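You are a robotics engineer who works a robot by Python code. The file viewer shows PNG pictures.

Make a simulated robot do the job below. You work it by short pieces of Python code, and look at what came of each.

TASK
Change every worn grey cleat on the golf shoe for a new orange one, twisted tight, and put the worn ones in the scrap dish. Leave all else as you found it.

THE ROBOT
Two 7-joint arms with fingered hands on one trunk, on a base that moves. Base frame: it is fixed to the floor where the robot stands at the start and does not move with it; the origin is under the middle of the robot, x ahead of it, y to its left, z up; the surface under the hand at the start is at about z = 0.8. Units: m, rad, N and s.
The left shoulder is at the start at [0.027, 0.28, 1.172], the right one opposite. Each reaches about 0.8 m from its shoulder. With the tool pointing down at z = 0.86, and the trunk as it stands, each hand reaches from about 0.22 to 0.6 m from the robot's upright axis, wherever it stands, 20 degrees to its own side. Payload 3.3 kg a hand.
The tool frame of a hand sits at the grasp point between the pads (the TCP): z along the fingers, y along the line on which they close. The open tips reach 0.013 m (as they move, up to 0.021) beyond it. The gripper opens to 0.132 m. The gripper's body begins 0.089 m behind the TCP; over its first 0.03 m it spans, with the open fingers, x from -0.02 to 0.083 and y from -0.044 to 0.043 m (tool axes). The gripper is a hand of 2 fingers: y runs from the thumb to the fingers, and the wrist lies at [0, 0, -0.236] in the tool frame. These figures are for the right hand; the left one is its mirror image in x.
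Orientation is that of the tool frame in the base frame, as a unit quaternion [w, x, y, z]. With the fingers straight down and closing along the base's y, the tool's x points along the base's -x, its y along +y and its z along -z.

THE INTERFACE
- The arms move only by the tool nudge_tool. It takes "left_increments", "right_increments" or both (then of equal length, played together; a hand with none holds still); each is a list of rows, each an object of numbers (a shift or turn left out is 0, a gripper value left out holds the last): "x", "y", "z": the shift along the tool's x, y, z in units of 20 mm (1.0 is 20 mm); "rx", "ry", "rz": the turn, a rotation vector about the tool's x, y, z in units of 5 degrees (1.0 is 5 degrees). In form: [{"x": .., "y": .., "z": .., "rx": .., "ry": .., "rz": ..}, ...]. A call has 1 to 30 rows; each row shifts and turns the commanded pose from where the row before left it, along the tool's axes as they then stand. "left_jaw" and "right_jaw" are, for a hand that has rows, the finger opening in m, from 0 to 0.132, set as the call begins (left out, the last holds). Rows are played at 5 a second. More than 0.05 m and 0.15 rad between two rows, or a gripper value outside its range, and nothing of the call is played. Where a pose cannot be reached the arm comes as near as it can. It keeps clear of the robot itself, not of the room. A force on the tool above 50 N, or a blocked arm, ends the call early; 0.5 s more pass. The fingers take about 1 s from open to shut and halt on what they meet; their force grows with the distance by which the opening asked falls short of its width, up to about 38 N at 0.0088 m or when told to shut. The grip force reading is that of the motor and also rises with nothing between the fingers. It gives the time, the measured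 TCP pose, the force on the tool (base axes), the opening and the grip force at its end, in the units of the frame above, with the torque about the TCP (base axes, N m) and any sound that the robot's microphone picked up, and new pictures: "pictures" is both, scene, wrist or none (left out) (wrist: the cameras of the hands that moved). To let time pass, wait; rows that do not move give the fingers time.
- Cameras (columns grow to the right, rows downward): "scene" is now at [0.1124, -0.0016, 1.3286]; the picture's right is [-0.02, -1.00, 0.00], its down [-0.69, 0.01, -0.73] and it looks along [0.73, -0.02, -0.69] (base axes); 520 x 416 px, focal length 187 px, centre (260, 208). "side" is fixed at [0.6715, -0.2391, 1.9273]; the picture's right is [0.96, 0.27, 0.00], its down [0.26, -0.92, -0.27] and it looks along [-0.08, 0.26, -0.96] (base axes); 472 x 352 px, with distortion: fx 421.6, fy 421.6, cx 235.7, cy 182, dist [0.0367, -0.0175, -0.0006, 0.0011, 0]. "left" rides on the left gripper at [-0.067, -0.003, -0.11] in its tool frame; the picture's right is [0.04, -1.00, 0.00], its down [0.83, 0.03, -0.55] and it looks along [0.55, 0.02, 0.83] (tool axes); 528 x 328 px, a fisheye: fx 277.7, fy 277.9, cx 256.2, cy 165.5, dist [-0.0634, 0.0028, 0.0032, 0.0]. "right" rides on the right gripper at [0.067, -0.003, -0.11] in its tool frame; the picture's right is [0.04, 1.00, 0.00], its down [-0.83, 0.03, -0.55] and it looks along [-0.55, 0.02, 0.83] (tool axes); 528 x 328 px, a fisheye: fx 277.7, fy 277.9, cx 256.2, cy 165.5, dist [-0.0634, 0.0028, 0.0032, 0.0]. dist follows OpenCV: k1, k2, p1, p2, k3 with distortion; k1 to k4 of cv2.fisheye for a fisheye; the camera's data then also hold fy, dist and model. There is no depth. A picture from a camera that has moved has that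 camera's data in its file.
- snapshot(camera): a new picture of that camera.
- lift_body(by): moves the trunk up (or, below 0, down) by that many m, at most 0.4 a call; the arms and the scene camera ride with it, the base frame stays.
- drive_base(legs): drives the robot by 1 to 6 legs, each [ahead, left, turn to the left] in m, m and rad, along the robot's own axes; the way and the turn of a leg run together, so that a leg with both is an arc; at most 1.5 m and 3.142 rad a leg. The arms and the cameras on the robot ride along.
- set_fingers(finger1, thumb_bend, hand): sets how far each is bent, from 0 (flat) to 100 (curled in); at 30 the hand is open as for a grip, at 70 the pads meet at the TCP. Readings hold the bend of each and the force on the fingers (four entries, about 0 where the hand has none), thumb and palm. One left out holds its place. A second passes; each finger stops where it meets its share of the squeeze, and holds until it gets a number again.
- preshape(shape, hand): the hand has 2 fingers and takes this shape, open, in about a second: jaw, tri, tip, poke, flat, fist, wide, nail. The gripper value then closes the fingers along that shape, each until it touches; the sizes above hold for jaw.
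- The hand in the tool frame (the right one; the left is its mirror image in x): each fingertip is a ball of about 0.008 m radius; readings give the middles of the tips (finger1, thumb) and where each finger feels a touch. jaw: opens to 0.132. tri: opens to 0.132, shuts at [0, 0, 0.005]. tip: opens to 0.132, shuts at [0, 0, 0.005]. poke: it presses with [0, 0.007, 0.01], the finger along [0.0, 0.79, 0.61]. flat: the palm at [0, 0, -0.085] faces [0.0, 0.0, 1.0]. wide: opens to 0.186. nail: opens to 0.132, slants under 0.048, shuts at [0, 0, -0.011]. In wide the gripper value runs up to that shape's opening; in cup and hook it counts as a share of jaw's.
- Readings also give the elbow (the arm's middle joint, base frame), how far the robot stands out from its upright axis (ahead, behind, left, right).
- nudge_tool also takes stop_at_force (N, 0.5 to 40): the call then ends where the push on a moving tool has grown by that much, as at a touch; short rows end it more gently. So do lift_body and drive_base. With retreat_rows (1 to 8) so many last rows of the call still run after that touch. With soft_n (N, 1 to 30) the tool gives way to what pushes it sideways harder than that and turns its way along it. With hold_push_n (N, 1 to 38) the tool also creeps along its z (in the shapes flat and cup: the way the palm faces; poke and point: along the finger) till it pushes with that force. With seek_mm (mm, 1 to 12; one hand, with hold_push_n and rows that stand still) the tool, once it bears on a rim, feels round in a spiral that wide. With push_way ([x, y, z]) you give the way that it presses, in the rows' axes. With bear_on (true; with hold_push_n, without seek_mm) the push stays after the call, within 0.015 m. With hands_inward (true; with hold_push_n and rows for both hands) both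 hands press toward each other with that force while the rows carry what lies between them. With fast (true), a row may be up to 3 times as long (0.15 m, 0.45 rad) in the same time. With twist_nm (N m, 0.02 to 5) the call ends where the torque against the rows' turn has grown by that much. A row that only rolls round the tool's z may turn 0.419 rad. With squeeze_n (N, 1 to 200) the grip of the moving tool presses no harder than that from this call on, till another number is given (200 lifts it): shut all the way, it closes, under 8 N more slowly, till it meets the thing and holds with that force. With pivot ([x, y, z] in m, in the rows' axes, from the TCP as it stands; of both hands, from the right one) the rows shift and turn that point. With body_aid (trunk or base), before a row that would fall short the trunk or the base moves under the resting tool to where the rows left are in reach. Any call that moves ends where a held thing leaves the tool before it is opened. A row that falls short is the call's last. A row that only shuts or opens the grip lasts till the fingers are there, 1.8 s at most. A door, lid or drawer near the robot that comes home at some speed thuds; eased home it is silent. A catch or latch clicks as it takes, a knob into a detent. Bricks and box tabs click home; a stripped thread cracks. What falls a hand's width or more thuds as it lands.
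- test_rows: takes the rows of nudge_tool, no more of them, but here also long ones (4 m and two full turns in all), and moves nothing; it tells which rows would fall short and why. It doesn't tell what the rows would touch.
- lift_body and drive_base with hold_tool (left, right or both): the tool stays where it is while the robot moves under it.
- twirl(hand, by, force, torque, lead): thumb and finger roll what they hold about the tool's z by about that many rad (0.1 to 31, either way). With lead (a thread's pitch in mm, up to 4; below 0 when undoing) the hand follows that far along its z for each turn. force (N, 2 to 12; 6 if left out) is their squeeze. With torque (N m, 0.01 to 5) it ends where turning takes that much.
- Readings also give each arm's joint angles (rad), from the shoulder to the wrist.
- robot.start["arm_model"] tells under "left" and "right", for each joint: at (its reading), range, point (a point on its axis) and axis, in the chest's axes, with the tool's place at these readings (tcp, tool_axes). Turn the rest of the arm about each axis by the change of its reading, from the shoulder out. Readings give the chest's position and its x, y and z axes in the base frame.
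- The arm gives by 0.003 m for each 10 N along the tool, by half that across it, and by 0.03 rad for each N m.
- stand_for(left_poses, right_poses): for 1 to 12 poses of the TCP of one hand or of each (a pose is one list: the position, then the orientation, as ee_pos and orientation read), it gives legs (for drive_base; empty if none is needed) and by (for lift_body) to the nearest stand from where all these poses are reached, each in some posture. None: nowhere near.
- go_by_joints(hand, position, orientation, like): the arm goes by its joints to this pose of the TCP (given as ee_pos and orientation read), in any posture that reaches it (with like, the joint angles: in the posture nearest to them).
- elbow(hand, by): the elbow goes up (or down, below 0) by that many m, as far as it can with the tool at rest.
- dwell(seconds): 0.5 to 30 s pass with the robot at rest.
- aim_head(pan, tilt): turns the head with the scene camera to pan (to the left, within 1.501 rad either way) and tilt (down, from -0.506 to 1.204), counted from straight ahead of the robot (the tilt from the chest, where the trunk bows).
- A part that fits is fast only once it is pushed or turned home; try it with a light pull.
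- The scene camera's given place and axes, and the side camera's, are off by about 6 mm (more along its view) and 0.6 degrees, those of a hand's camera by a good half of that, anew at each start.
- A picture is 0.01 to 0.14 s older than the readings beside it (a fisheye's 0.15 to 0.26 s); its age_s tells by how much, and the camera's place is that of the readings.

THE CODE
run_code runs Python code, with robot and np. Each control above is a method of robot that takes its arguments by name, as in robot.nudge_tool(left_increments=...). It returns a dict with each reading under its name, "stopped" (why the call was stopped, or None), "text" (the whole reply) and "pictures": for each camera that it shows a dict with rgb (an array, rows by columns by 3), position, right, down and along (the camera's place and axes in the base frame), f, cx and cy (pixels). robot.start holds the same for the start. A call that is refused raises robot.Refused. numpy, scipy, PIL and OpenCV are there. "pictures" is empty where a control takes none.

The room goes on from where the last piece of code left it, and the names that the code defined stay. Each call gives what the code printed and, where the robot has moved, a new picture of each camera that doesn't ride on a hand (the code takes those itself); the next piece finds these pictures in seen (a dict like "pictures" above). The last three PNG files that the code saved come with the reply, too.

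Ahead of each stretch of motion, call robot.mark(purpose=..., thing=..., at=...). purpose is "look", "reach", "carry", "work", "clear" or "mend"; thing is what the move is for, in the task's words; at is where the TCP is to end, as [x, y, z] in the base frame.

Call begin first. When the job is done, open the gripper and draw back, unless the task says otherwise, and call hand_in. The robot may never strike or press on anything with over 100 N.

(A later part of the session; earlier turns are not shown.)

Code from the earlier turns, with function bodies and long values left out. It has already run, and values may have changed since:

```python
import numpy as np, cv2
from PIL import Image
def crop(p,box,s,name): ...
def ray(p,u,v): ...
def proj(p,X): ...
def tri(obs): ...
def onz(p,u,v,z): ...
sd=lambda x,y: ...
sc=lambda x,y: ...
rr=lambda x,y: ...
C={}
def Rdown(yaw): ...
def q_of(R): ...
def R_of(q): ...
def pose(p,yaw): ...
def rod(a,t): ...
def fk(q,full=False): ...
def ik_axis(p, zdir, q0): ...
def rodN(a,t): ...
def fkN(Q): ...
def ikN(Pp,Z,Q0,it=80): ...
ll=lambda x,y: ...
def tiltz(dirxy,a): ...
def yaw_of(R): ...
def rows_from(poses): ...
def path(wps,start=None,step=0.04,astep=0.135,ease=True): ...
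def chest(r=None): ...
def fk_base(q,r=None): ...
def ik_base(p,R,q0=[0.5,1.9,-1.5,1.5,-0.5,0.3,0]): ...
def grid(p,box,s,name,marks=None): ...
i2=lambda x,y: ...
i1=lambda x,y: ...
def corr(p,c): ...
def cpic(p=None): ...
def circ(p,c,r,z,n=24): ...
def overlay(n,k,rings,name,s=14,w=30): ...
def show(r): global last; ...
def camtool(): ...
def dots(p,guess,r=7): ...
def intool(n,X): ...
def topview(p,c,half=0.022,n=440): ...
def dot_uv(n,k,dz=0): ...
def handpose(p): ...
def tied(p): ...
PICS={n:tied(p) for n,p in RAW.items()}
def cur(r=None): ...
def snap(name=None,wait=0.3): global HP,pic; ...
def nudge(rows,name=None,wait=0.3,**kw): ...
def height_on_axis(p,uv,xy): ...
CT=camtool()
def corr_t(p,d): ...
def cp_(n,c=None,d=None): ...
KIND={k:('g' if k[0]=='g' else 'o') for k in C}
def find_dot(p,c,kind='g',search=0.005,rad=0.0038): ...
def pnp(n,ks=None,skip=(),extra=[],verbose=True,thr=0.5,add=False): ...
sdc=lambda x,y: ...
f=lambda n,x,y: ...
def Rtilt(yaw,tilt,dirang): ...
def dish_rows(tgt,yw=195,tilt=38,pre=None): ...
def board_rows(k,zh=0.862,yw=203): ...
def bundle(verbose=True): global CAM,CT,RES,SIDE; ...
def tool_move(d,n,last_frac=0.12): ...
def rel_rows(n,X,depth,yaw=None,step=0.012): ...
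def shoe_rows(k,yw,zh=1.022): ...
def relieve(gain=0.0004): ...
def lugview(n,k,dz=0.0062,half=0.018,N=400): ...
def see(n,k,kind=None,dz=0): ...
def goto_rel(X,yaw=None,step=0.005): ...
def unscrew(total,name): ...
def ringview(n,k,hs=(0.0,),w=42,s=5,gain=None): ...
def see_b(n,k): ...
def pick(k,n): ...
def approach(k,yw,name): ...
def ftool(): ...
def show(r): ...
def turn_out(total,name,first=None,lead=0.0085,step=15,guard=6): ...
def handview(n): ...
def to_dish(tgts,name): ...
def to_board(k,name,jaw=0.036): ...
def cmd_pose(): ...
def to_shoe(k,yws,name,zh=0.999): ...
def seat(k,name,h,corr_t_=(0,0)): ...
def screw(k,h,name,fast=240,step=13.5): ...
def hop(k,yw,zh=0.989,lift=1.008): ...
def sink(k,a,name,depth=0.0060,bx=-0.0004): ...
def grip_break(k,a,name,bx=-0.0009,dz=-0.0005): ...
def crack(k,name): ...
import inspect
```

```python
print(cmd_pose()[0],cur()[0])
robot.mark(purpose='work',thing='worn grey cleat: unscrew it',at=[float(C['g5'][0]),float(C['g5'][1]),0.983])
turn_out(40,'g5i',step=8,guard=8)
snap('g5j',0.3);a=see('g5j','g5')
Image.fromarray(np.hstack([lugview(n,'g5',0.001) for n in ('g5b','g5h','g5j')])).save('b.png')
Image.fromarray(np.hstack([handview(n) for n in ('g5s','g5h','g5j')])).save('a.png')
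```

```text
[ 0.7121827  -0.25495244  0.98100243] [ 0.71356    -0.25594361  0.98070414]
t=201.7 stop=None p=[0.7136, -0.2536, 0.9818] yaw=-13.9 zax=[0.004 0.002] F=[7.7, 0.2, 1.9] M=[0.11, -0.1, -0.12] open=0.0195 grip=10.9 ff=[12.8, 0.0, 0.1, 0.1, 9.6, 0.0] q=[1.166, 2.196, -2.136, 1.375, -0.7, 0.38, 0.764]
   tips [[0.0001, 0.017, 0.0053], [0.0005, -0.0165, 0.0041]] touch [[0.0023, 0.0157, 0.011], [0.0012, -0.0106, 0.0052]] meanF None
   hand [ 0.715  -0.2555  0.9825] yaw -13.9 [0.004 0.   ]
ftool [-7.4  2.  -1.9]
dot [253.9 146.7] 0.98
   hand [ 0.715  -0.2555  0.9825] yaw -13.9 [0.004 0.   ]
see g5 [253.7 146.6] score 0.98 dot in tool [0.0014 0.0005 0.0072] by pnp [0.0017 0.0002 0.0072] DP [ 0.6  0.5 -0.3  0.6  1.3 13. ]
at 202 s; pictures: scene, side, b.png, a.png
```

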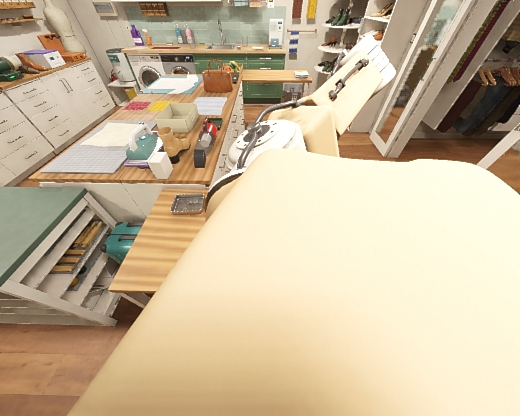

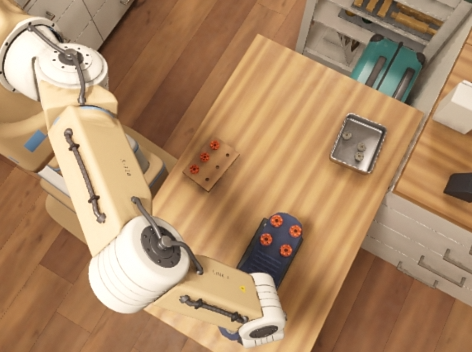

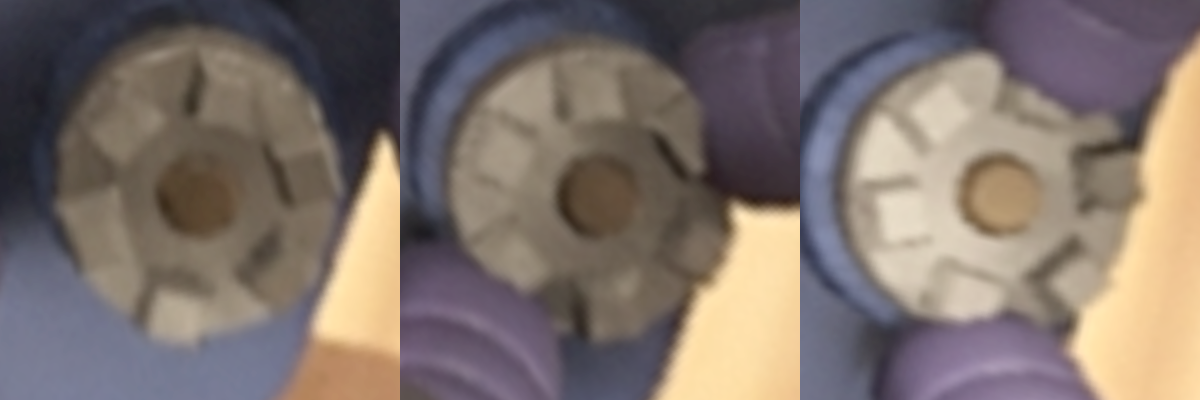

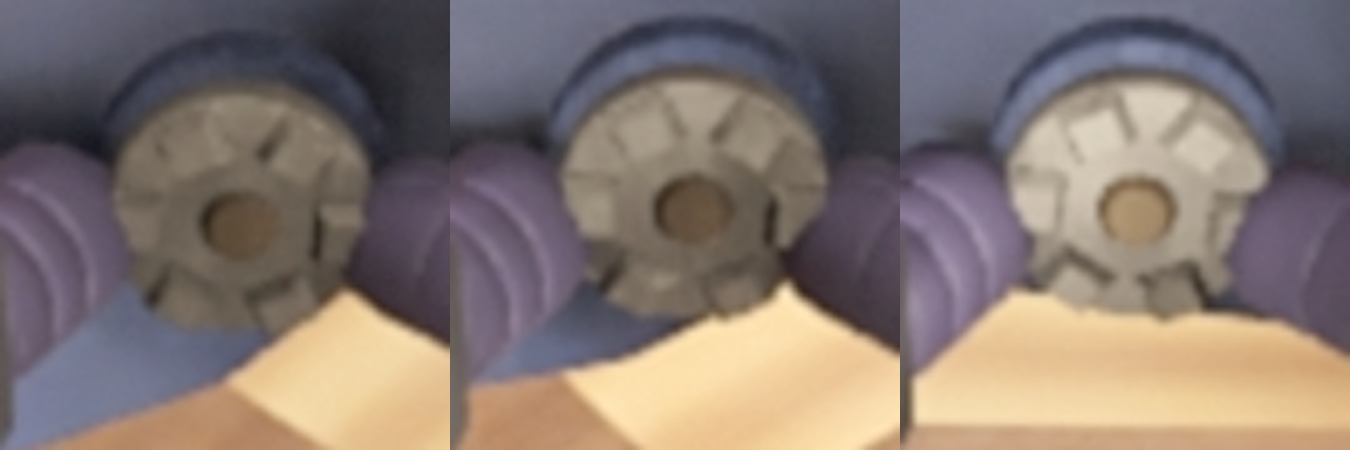

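```python
print(last["right joints allow a turn about the tool's z of"],cmd_pose()[0])
turn_out(110,'g5k',step=10,guard=8,lead=0.004)
snap('g5l',0.3);a=see('g5l','g5',dz=0.0012)
print(last["right joints allow a turn about the tool's z of"],cmd_pose()[0])
Image.fromarray(np.hstack([handview(n) for n in ('g5h','g5j','g5l')])).save('a.png')
```

```text
[2.618, -4.538] [ 0.71121418 -0.2548161   0.98170071]
t=204.5 stop=None p=[0.7136, -0.2512, 0.9833] yaw=96.5 zax=[0.004 0.007] F=[1.7, 5.6, 2.8] M=[0.01, -0.02, -0.05] open=0.0198 grip=10.9 ff=[8.8, 0.1, 0.1, 0.0, 11.5, 0.0] q=[0.752, 2.058, -2.246, 1.436, -0.133, 0.483, -0.81]
   tips [[-0.0005, 0.0171, 0.0038], [0.0005, -0.0165, 0.0041]] touch [[0.0004, 0.0146, 0.004], [-0.0008, -0.0126, 0.0048]] meanF None
   hand [ 0.7144 -0.2532  0.9833] yaw 96.4 [0.004 0.006]
ftool [-5.4 -2.3 -2.8]
dot [252.5 150.7] 0.89
   hand [ 0.7144 -0.2532  0.9833] yaw 96.4 [0.004 0.006]
see g5 [252.5 150.7] score 0.87 dot in tool [-0.0004  0.      0.0063] by pnp [0.0002 0.0003 0.0063] DP [0.8 1.4 0.1 0.1 0.6 4.6]
[4.538, -2.618] [ 0.7117839  -0.25499076  0.98145118]
at 204 s; pictures: scene, side, a.png
```

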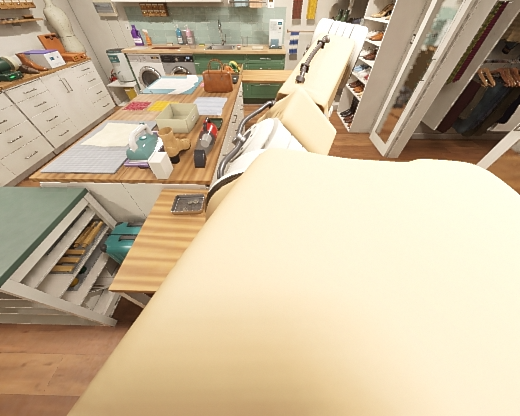

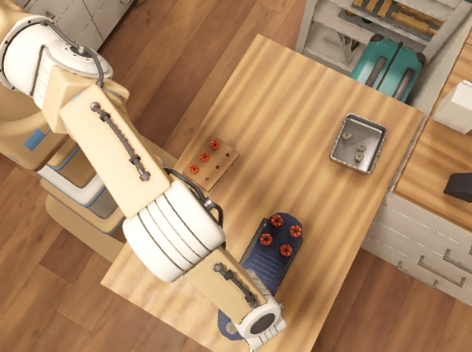

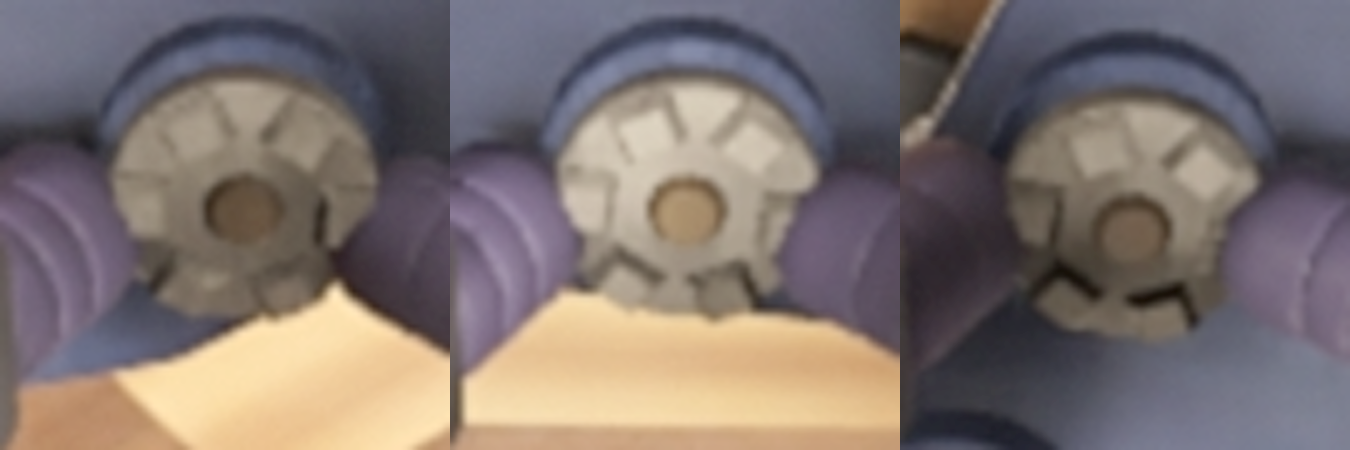

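```python
turn_out(115,'g5m',first=dict(rz=-1.2,z=-0.015,**relieve(0.0002)),step=10,guard=8)
if last['stopped'] is None:
    robot.mark(purpose='carry',thing='worn grey cleat: lift it out of the socket',at=[float(C['g5'][0]),float(C['g5'][1]),1.003])
    nudge([dict(z=-0.1)]*2+[dict(z=-0.2)]*4,stop_at_force=3,name='g5n')
    grid(pic,(170,70,340,220),6,'b.png',proj(CT,[[0,0,0.0056]]+last['right_fingertips']))
Image.fromarray(np.hstack([handview(n) for n in ('g5l','g5m','g5n') if n in PICS])).save('a.png')
```

```text
t=207.5 stop=None p=[0.7109, -0.2522, 0.9843] yaw=-142.7 zax=[-0.003 -0.003] F=[-3.8, 2.0, 1.9] M=[0.0, -0.01, 0.01] open=0.018 grip=11.2 ff=[8.0, 0.1, 0.0, 0.1, 11.7, 0.0] q=[0.22, 1.89, -2.218, 1.421, 0.442, 0.447, -2.562]
   tips [[0.0006, 0.017, 0.005], [-0.0007, -0.0178, 0.0046]] touch [[0.0002, 0.013, 0.0045], [0.0001, -0.012, 0.0049]] meanF None
   hand [ 0.7123 -0.2529  0.9838] yaw -142.6 [-0.001 -0.006]
ftool [-1.8 -3.9 -1.9]
dot [253.4 149.6] 0.88
t=209.0 stop=None p=[0.7124, -0.2534, 1.0031] yaw=-142.7 zax=[ 0.001 -0.004] F=[-0.4, 0.0, -0.5] M=[-0.01, -0.03, -0.03] open=0.0171 grip=10.9 ff=[9.5, 0.0, 0.0, 0.1, 9.5, 0.1] q=[0.176, 1.951, -2.171, 1.464, 0.433, 0.466, -2.58]
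   tips [[-0.0006, 0.0183, 0.0063], [-0.0004, -0.0174, 0.0035]] touch [[0.0, 0.0155, 0.0049], [0.0004, -0.0111, 0.0048]] meanF None
   hand [ 0.7135 -0.2541  1.0038] yaw -142.7 [ 0.004 -0.005]
at 209 s; pictures: scene, side, b.png, a.png
```

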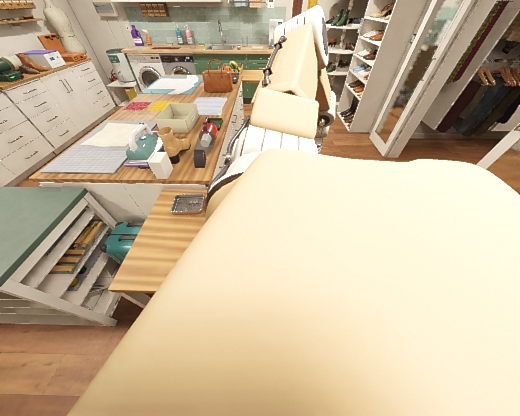

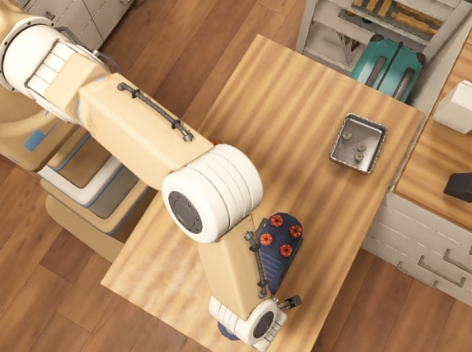

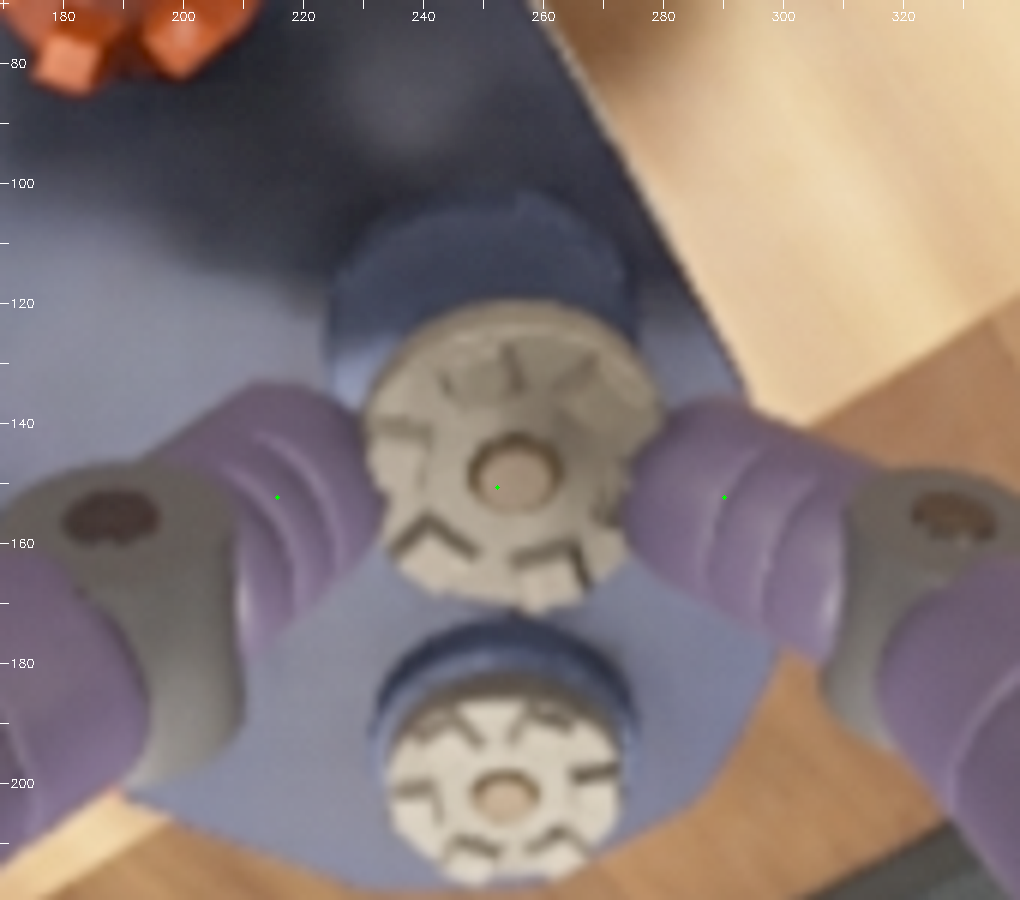

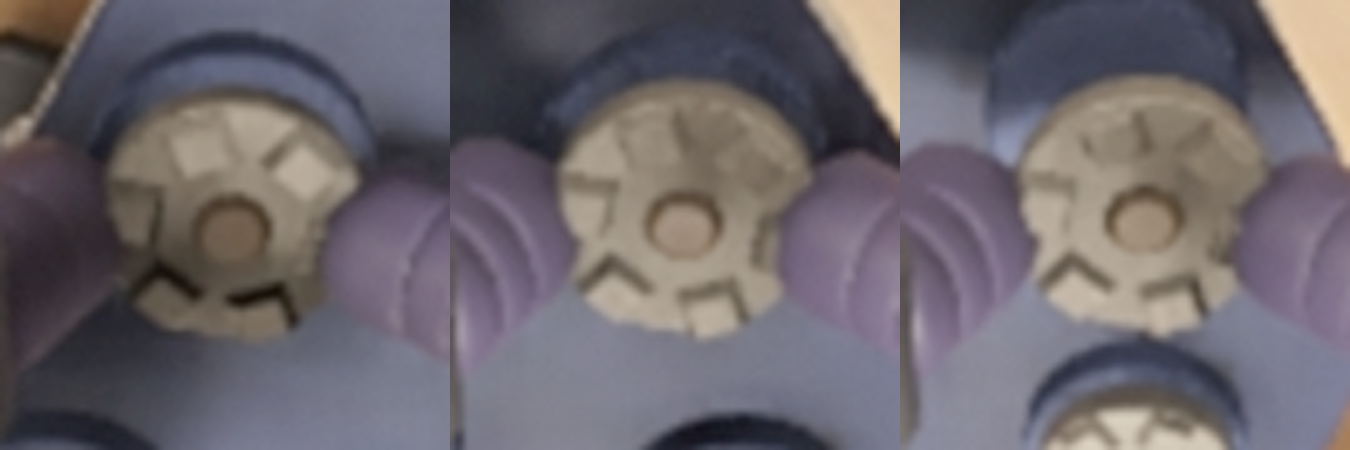

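```python
KIND['g5']=None
ok=to_dish([(0.853,0.247,0.838),(0.85,0.245,0.84)],'d5')
print(ok);crop(pic,(80,0,420,310),3,'c.png')
```

```text
t=213.6 stop=None p=[0.8504, 0.248, 0.8396] yaw=-168.5 zax=[0.539 0.294] F=[-1.4, 0.3, 0.5] M=[-0.02, -0.01, -0.02] open=0.0175 grip=10.7 ff=[8.8, 0.1, 0.0, 0.0, 9.5, 0.0] q=[0.396, 0.892, -0.756, 0.836, -0.264, -0.408, -2.859]
   tips [[-0.0006, 0.0183, 0.0063], [0.0006, -0.0167, 0.0036]] touch [[-0.0004, 0.0144, 0.0069], [0.0001, -0.0097, 0.005]] meanF None
   hand [0.8522 0.2474 0.8394] yaw -168.5 [0.542 0.291]
True
at 214 s; pictures: scene, side, c.png
```

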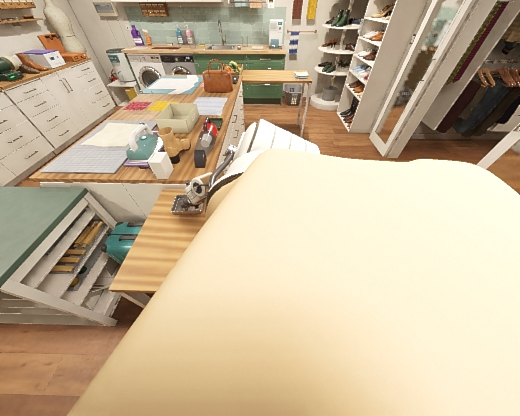

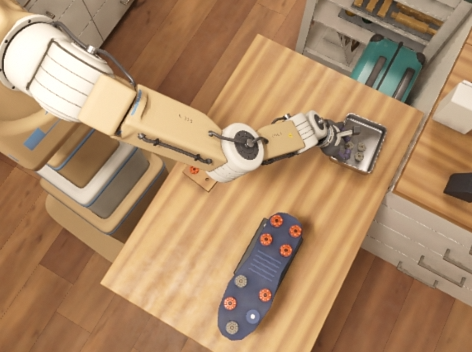

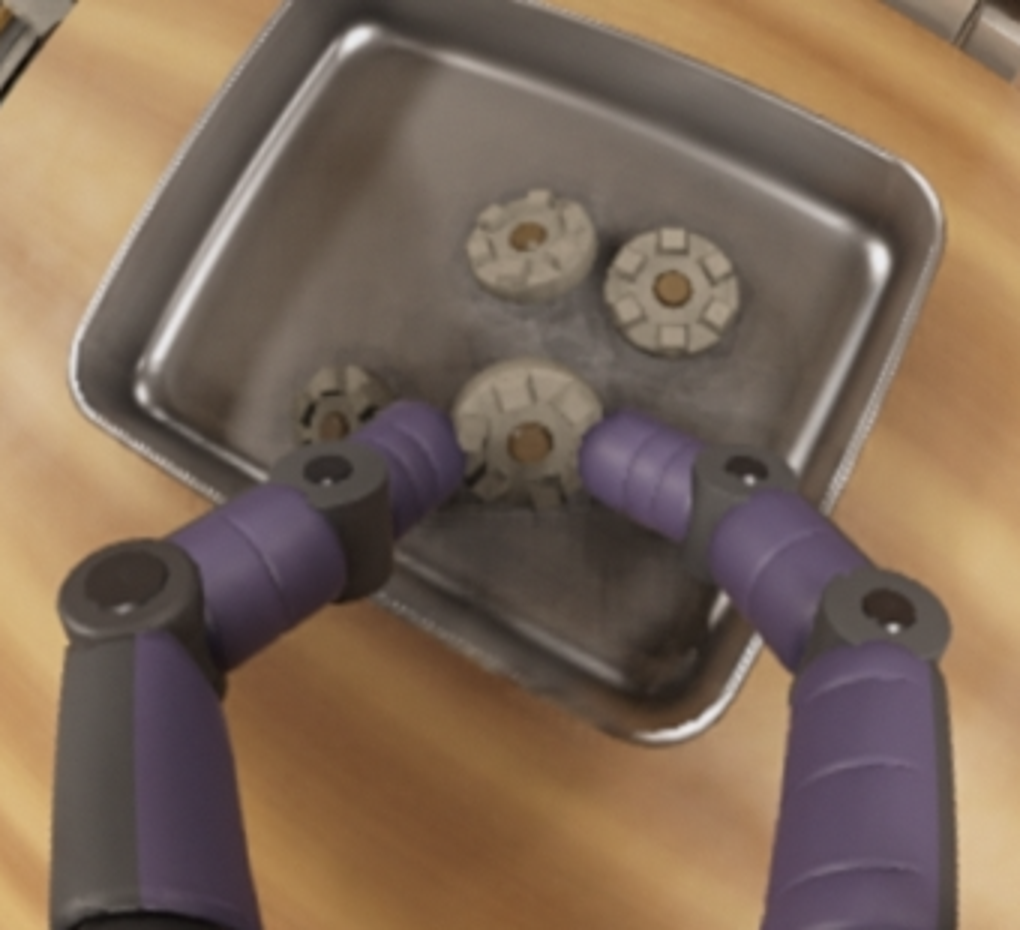

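```python
ok=to_board('n3','b3')
print(ok)
if ok: print(pick('n3','b3'))
```

```text
t=214.7 stop=None p=[0.8506, 0.2479, 0.8397] yaw=-168.5 zax=[0.541 0.294] F=[-0.2, 0.2, -0.4] M=[0.02, 0.0, 0.0] open=0.0372 grip=0.1 ff=[0.0, 0.0, 0.0, 0.0, 0.1, 0.0] q=[0.398, 0.894, -0.756, 0.836, -0.264, -0.408, -2.859]
   tips [[0.0002, 0.0258, 0.0054], [0.0006, -0.0257, 0.0037]] touch None meanF [-0.03, 0.1, 0.2]
   hand [0.8524 0.2473 0.8395] yaw -168.5 [0.542 0.291]
t=217.9 stop=None p=[0.4992, 0.1579, 0.8431] yaw=-157.2 zax=[ 0.004 -0.001] F=[0.0, 0.2, -0.1] M=[0.02, -0.02, 0.0] open=0.0368 grip=0.1 ff=[0.0, 0.0, 0.1, 0.0, 0.0, 0.0] q=[0.3, 0.991, -0.89, 1.876, -1.225, -0.689, -1.78]
   tips [[0.0002, 0.0258, 0.0054], [0.0006, -0.0257, 0.0037]] touch None meanF [0.21, 0.08, -0.47]
   hand [0.5017 0.1566 0.8425] yaw -157.1 [ 0.003 -0.   ]
True
see n3 [251.3 137.5] score 0.84 in tool [-0.0024 -0.0007  0.0233]
t=219.1 stop=None p=[0.4984, 0.1563, 0.8285] yaw=-157.0 zax=[-0.005  0.003] F=[-0.7, 1.1, 0.6] M=[-0.03, -0.02, -0.01] open=0.0362 grip=0.1 ff=[1.7, 0.0, 0.0, 0.1, 0.1, 0.1] q=[0.279, 0.976, -0.901, 1.824, -1.157, -0.686, -1.854]
   tips [[0.0003, 0.0256, 0.0049], [0.0006, -0.0257, 0.0037]] touch [[0.0011, 0.0249, 0.0148], None] meanF [0.12, 0.1, 0.38]
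   hand [0.4987 0.1568 0.8282] yaw -157.1 [-0.006  0.002]
see n3 [251.3 147.2] score 0.87 in tool [-0.0001 -0.0006  0.009 ]
t=221.8 stop=None p=[0.4983, 0.1593, 0.8283] yaw=-157.2 zax=[-0.005  0.005] F=[0.1, 0.7, 4.8] M=[-0.06, 0.01, 0.04] open=0.0221 grip=21.9 ff=[20.3, 0.0, 0.0, 0.0, 19.8, 0.0] q=[0.279, 0.97, -0.902, 1.819, -1.154, -0.689, -1.857]
   tips [[0.0002, 0.0174, 0.004], [0.0004, -0.0175, 0.0036]] touch [[0.0002, 0.012, 0.0042], [-0.0003, -0.0124, 0.0034]] meanF [-0.04, 0.07, 0.67]
   hand [0.4996 0.1579 0.8268] yaw -157.1 [-0.004  0.002]
see n3 [250.6 147.5] score 0.87 in tool [ 0.0006 -0.0009  0.0076]
True
at 222 s; pictures: scene, side, c.png, a.png
```

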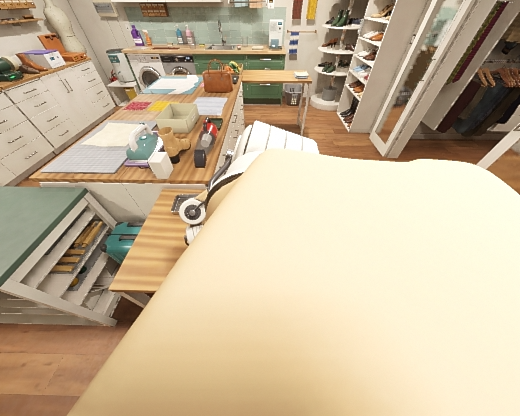

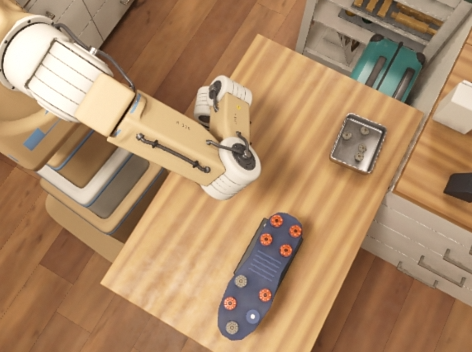

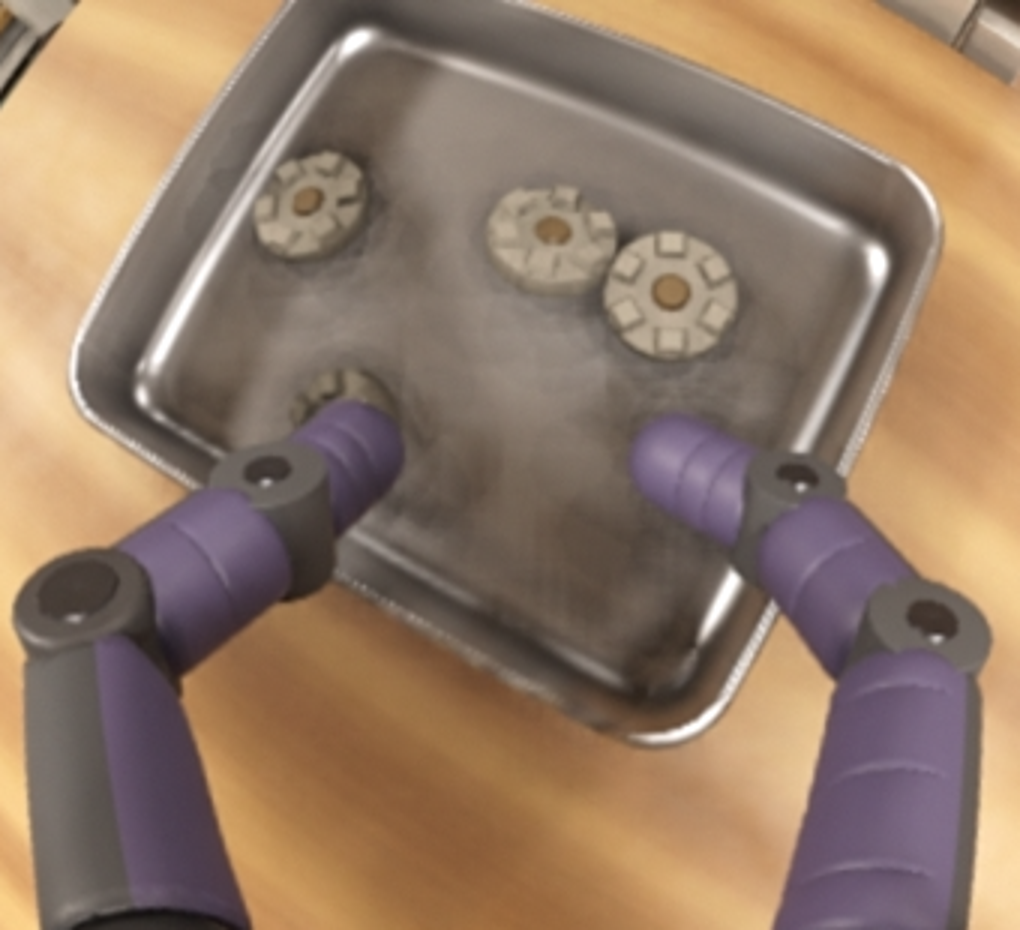

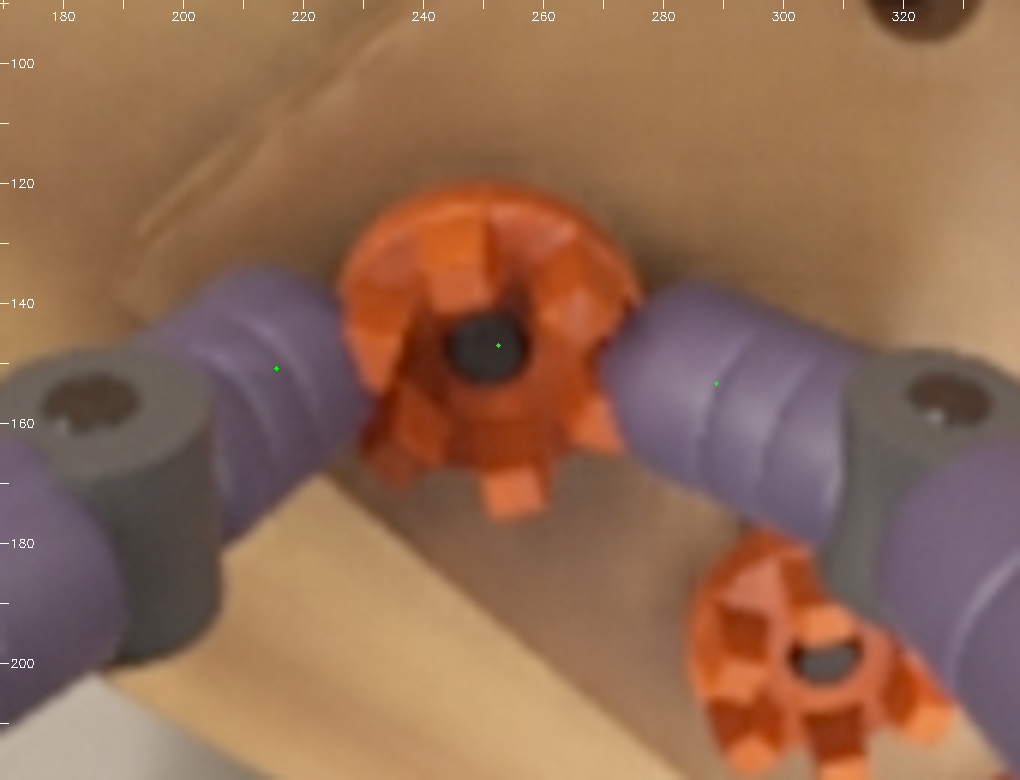

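```python
KIND['n3']=None
res=to_shoe('g5',[212,200],'s8')
print(res)
```

```text
t=226.3 stop=None p=[0.7136, -0.2538, 0.9986] yaw=-147.7 zax=[0.004 0.001] F=[0.1, -0.1, -0.3] M=[0.01, -0.01, 0.04] open=0.0216 grip=22.1 ff=[18.6, 0.1, 0.0, 0.0, 18.7, 0.1] q=[0.66, 2.084, -2.19, 1.461, -0.103, 0.504, -2.81]
   tips [[0.0001, 0.0157, 0.0046], [0.0004, -0.0175, 0.0036]] touch [[0.001, 0.0112, 0.0054], [0.0002, -0.0116, 0.0042]] meanF [0.0, -0.64, -0.25]
   hand [ 0.7156 -0.256   0.9992] yaw -147.9 [0.003 0.001]
pnp [ 0.2 -0.7 -0.2  0.2  0.2 -6.3] {'g3': ([-0.2, -0.3], 0.95), 'g4': ([-0.1, 0.2], 0.81), 'g6': ([0.3, 0.0], 0.93)}
socket in tool [-0.0017 -0.0024  0.0279] held [251.  146.2] [ 0.0006 -0.0008  0.0088] [6.283, -0.698]
(array([-0.00170081, -0.00235079,  0.02790601]), array([ 0.0006, -0.0008,  0.0088]))
at 226 s; pictures: scene, side, a.png
```

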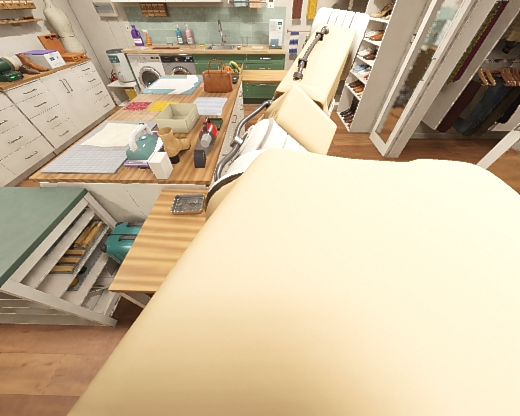

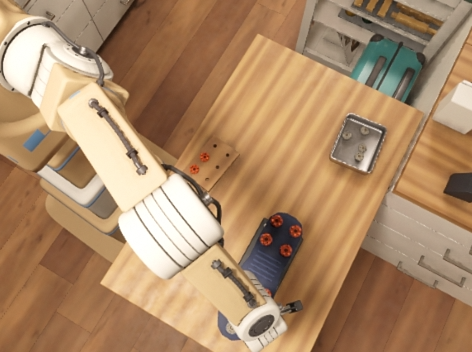

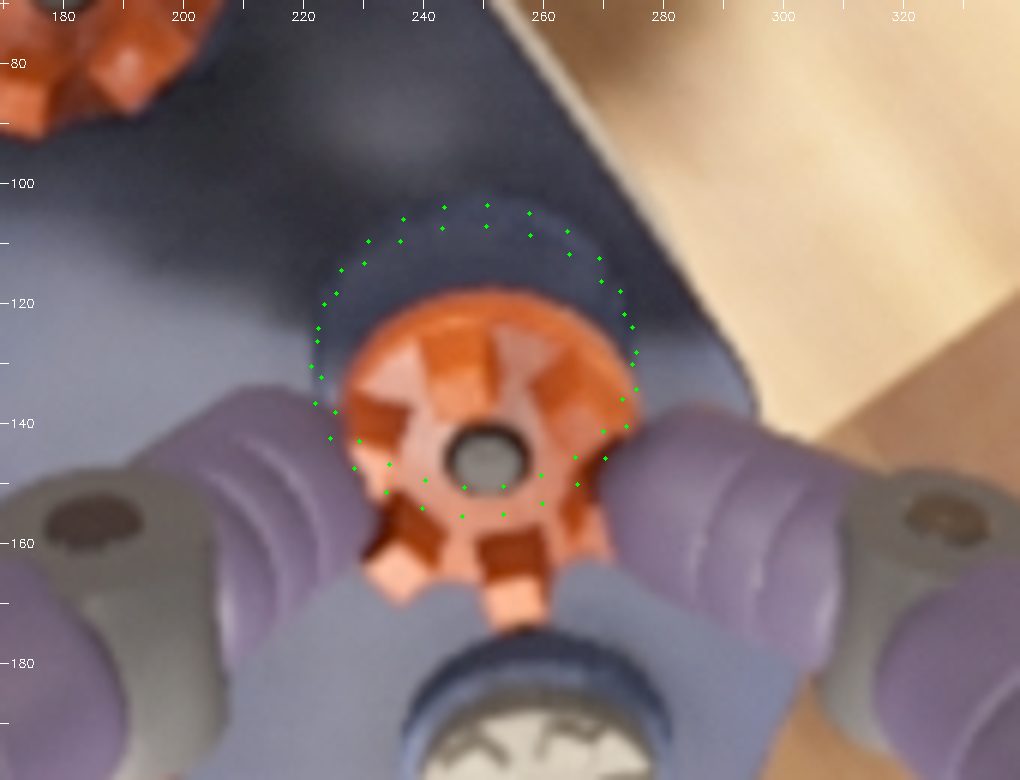

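```python
h=np.array([0.0004,-0.0007,0.0088])
ok=seat('g5','s8',h);print(ok)
if ok:
    screw('g5',h,'s8')
    snap('s8d',0.3);KIND['g5']='o'
    a=see('s8d','g5')
    Image.fromarray(np.hstack([handview(n) for n in ('s8a','s8b','s8d')])).save('a.png')
    print(last['text'][:600])
```

```text
t=227.8 stop=stopped in row 5 (right hand): the force on the tool changed by as much as was asked; the commanded pose now lies on the row's line, as far along as the tool got p=[0.7119, -0.2527, 0.9894] yaw=-147.7 zax=[ 0.004 -0.001] F=[-0.3, 1.9, 1.0] M=[-0.04, 0.0, 0.0] open=0.0218 grip=22.0 ff=[19.3, 0.0, 0.0, 0.0, 20.9, 0.1] q=[0.684, 2.059, -2.224, 1.452, -0.089, 0.489, -2.803]
   tips [[0.0001, 0.0157, 0.0046], [0.0004, -0.0175, 0.0036]] touch [[0.0005, 0.0113, 0.0051], [-0.0001, -0.0129, 0.0037]] meanF None
   !! stopped in row 5 (right hand) the force on the tool changed by as much as was asked; the commanded pose now lies on the row's line, as far along as the tool got
   hand [ 0.7138 -0.2547  0.9895] yaw -147.8 [0.004 0.001]
True
t=232.0 stop=None p=[0.7142, -0.2526, 0.9869] yaw=-28.0 zax=[-0.005  0.003] F=[-0.3, 0.7, 1.8] M=[0.02, -0.01, 0.05] open=0.0215 grip=22.0 ff=[20.4, 0.0, 0.1, 0.1, 19.2, 0.0] q=[1.491, 2.272, -1.984, 1.264, -1.129, 0.195, 0.744]
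   tips [[0.0001, 0.0157, 0.0046], [0.0004, -0.0175, 0.0036]] touch [[0.0005, 0.0112, 0.0045], [0.0001, -0.0116, 0.0045]] meanF None
   hand [ 0.7139 -0.2521  0.9882] yaw -28.0 [-0.004  0.001]
room 136.97358935046012 {'x': 0.01187448753403357, 'y': 0.00953913593899529}
t=234.1 stop=stopped in row 7 (right hand): the torque grew by the amount asked; the commanded pose is now the measured one p=[0.7129, -0.2528, 0.9865] yaw=-63.5 zax=[-0.002 -0.003] F=[-1.8, -1.0, 1.0] M=[0.04, -0.04, 0.33] open=0.0216 grip=38.3 ff=[36.1, 0.0, 0.0, 0.0, 37.1, 0.0] q=[1.597, 2.299, -1.93, 1.23, -1.241, 0.094, 1.293]
   tips [[0.0001, 0.0157, 0.0046], [0.0001, -0.0168, 0.0027]] touch [[-0.0015, 0.0118, 0.0052], [-0.0002, -0.012, 0.0044]] meanF None
   !! stopped in row 7 (right hand) the torque grew by the amount asked; the commanded pose is now the measured one
   hand [ 0.7144 -0.253   0.9868] yaw -63.5 [-0.    -0.005]
   hand [ 0.7144 -0.253   0.9868] yaw -63.5 [-0.    -0.005]
see g5 [252.2 145.8] score 0.89 dot in tool [-0.0012 -0.0002  0.0123] by pnp [-0.0007 -0.0006  0.0123] DP [ 0.3 -1.3 -1.2  0.2  0.6 -4.5]
time_s: 234.1
left_ee_pos: [0.0168, 0.5358, 1.3643]
left_orientation: [-0.001, -0.579, 0.815, 0.0]
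left_force: [0.7, 0.3, 0.3]
left_moment: [0.02, -0.01, 0.02]
left_opening: 0.1319
left_grip_force: 0.0
left_shape: jaw
left_bend: [30.0, 30.0]
left_finger forces: [0.0, 0.1, 0.1, 0.0, 0.0, 0.0]
left_fingertips: [[0.0001, 0.0728, 0.0049], [0.0001, -0.0754, 0.0055]]
left_joint angles: [2.555, -0.04, -2.576, 1.068, -1.477, 1.299, -2.539]
left_elbow: [-0.0914, 0.3446, 1.5979]
right_ee_pos: [0.7129, -0.2528, 0.9865]
right_orientation: [0.0, 0.526, 0.85, -0.002]
right_force: [-1.8, -1.0, 1.0]
right_mom
at 234 s; pictures: scene, side, a.png
```

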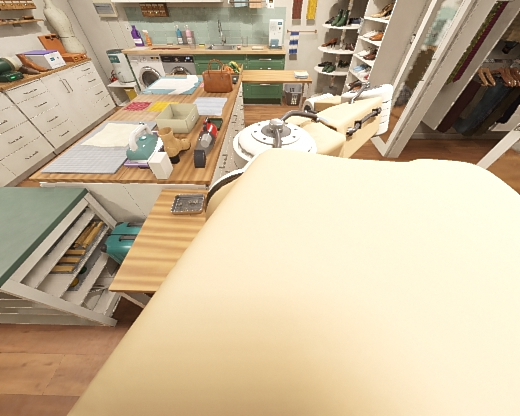

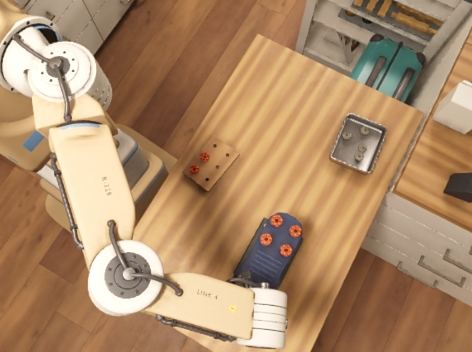

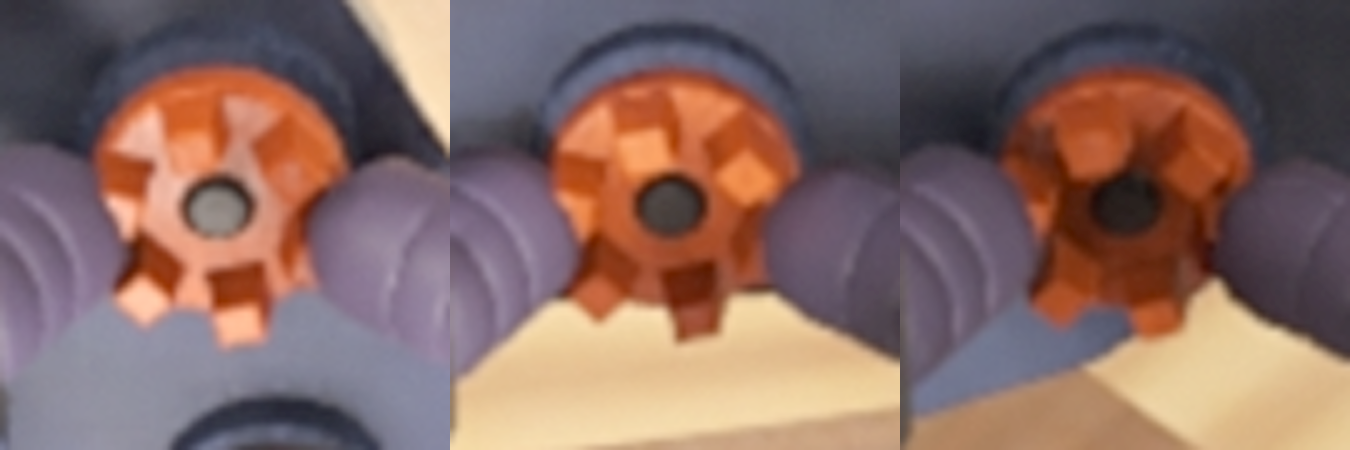

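```python
a=approach('g6',-84,'g6a')
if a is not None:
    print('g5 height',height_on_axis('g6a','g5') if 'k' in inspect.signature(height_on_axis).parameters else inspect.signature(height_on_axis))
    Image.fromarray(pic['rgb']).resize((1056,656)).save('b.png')
```

```text
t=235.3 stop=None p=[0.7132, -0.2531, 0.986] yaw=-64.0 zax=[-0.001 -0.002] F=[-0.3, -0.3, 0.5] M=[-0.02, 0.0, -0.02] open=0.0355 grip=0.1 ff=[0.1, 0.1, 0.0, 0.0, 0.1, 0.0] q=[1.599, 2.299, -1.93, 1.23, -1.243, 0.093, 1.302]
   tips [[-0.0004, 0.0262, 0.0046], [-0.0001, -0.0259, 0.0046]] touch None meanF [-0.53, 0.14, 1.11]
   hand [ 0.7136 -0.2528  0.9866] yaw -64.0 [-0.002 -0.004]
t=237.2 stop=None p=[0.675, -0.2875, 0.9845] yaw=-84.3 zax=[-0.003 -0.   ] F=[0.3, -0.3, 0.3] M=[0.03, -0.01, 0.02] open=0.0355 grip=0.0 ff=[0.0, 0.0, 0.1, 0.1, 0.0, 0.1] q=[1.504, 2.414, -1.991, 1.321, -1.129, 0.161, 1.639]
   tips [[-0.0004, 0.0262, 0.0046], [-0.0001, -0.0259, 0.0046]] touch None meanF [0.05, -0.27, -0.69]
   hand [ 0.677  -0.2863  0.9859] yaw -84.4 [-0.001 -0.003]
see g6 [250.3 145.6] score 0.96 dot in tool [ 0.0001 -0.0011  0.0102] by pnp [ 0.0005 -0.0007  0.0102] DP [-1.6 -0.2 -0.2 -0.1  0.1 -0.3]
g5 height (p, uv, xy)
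at 237 s; pictures: scene, side, b.png
```

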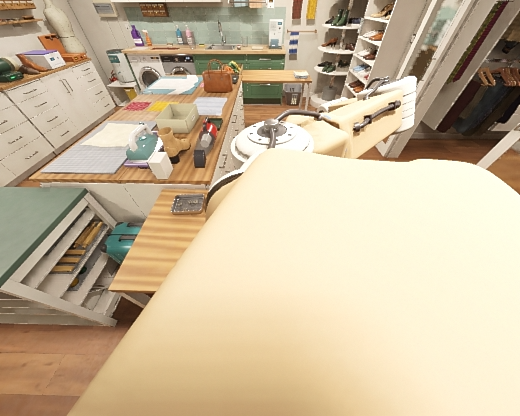

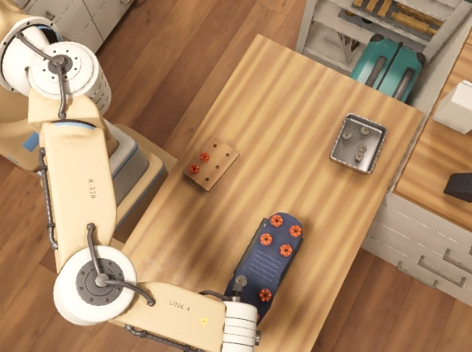

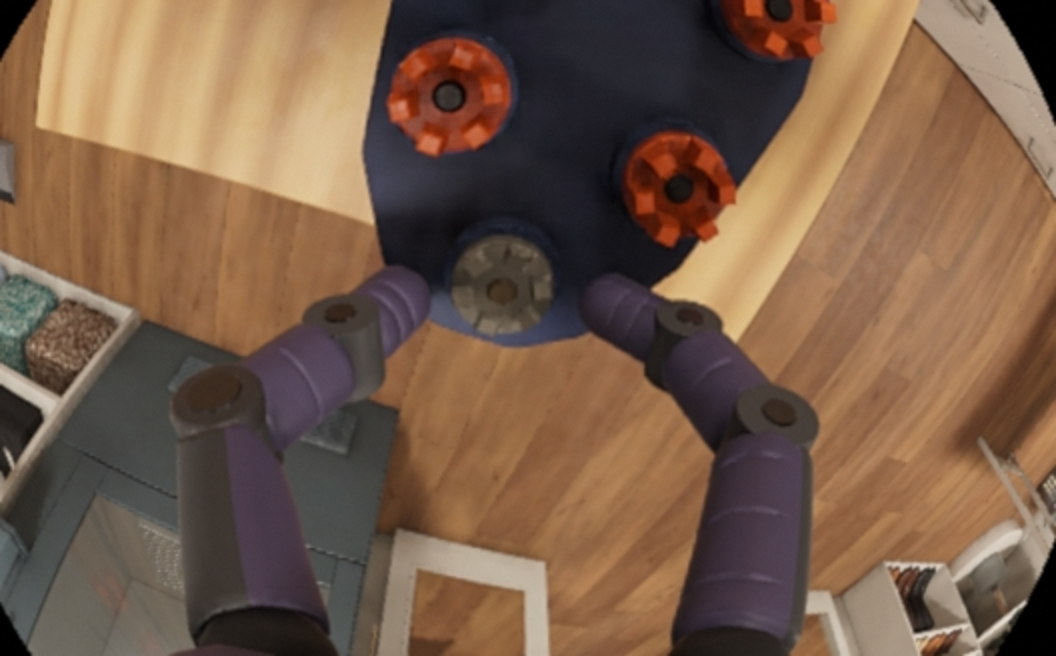

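```python
a=sink('g6',a,'g6b',depth=0.0060,bx=-0.0006)
```

```text
t=238.1 stop=None p=[0.676, -0.2869, 0.9815] yaw=-84.3 zax=[-0.004 -0.002] F=[0.3, -0.4, 0.3] M=[0.02, -0.02, 0.01] open=0.0355 grip=0.0 ff=[0.0, 0.0, 0.0, 0.0, 0.1, 0.0] q=[1.515, 2.417, -2.002, 1.325, -1.122, 0.152, 1.639]
   tips [[-0.0004, 0.0262, 0.0046], [-0.0001, -0.0259, 0.0046]] touch None meanF [-0.15, -0.3, -0.2]
   hand [ 0.6768 -0.286   0.9813] yaw -84.2 [-0.002 -0.001]
see g6 [252.7 150.8] score 0.94 dot in tool [-0.0003  0.0001  0.006 ] by pnp [-0.0001  0.0003  0.006 ] DP [-1.4 -1.1 -0.7 -0.5  0.3 -1. ]
at 238 s; pictures: scene, side, a.png
```

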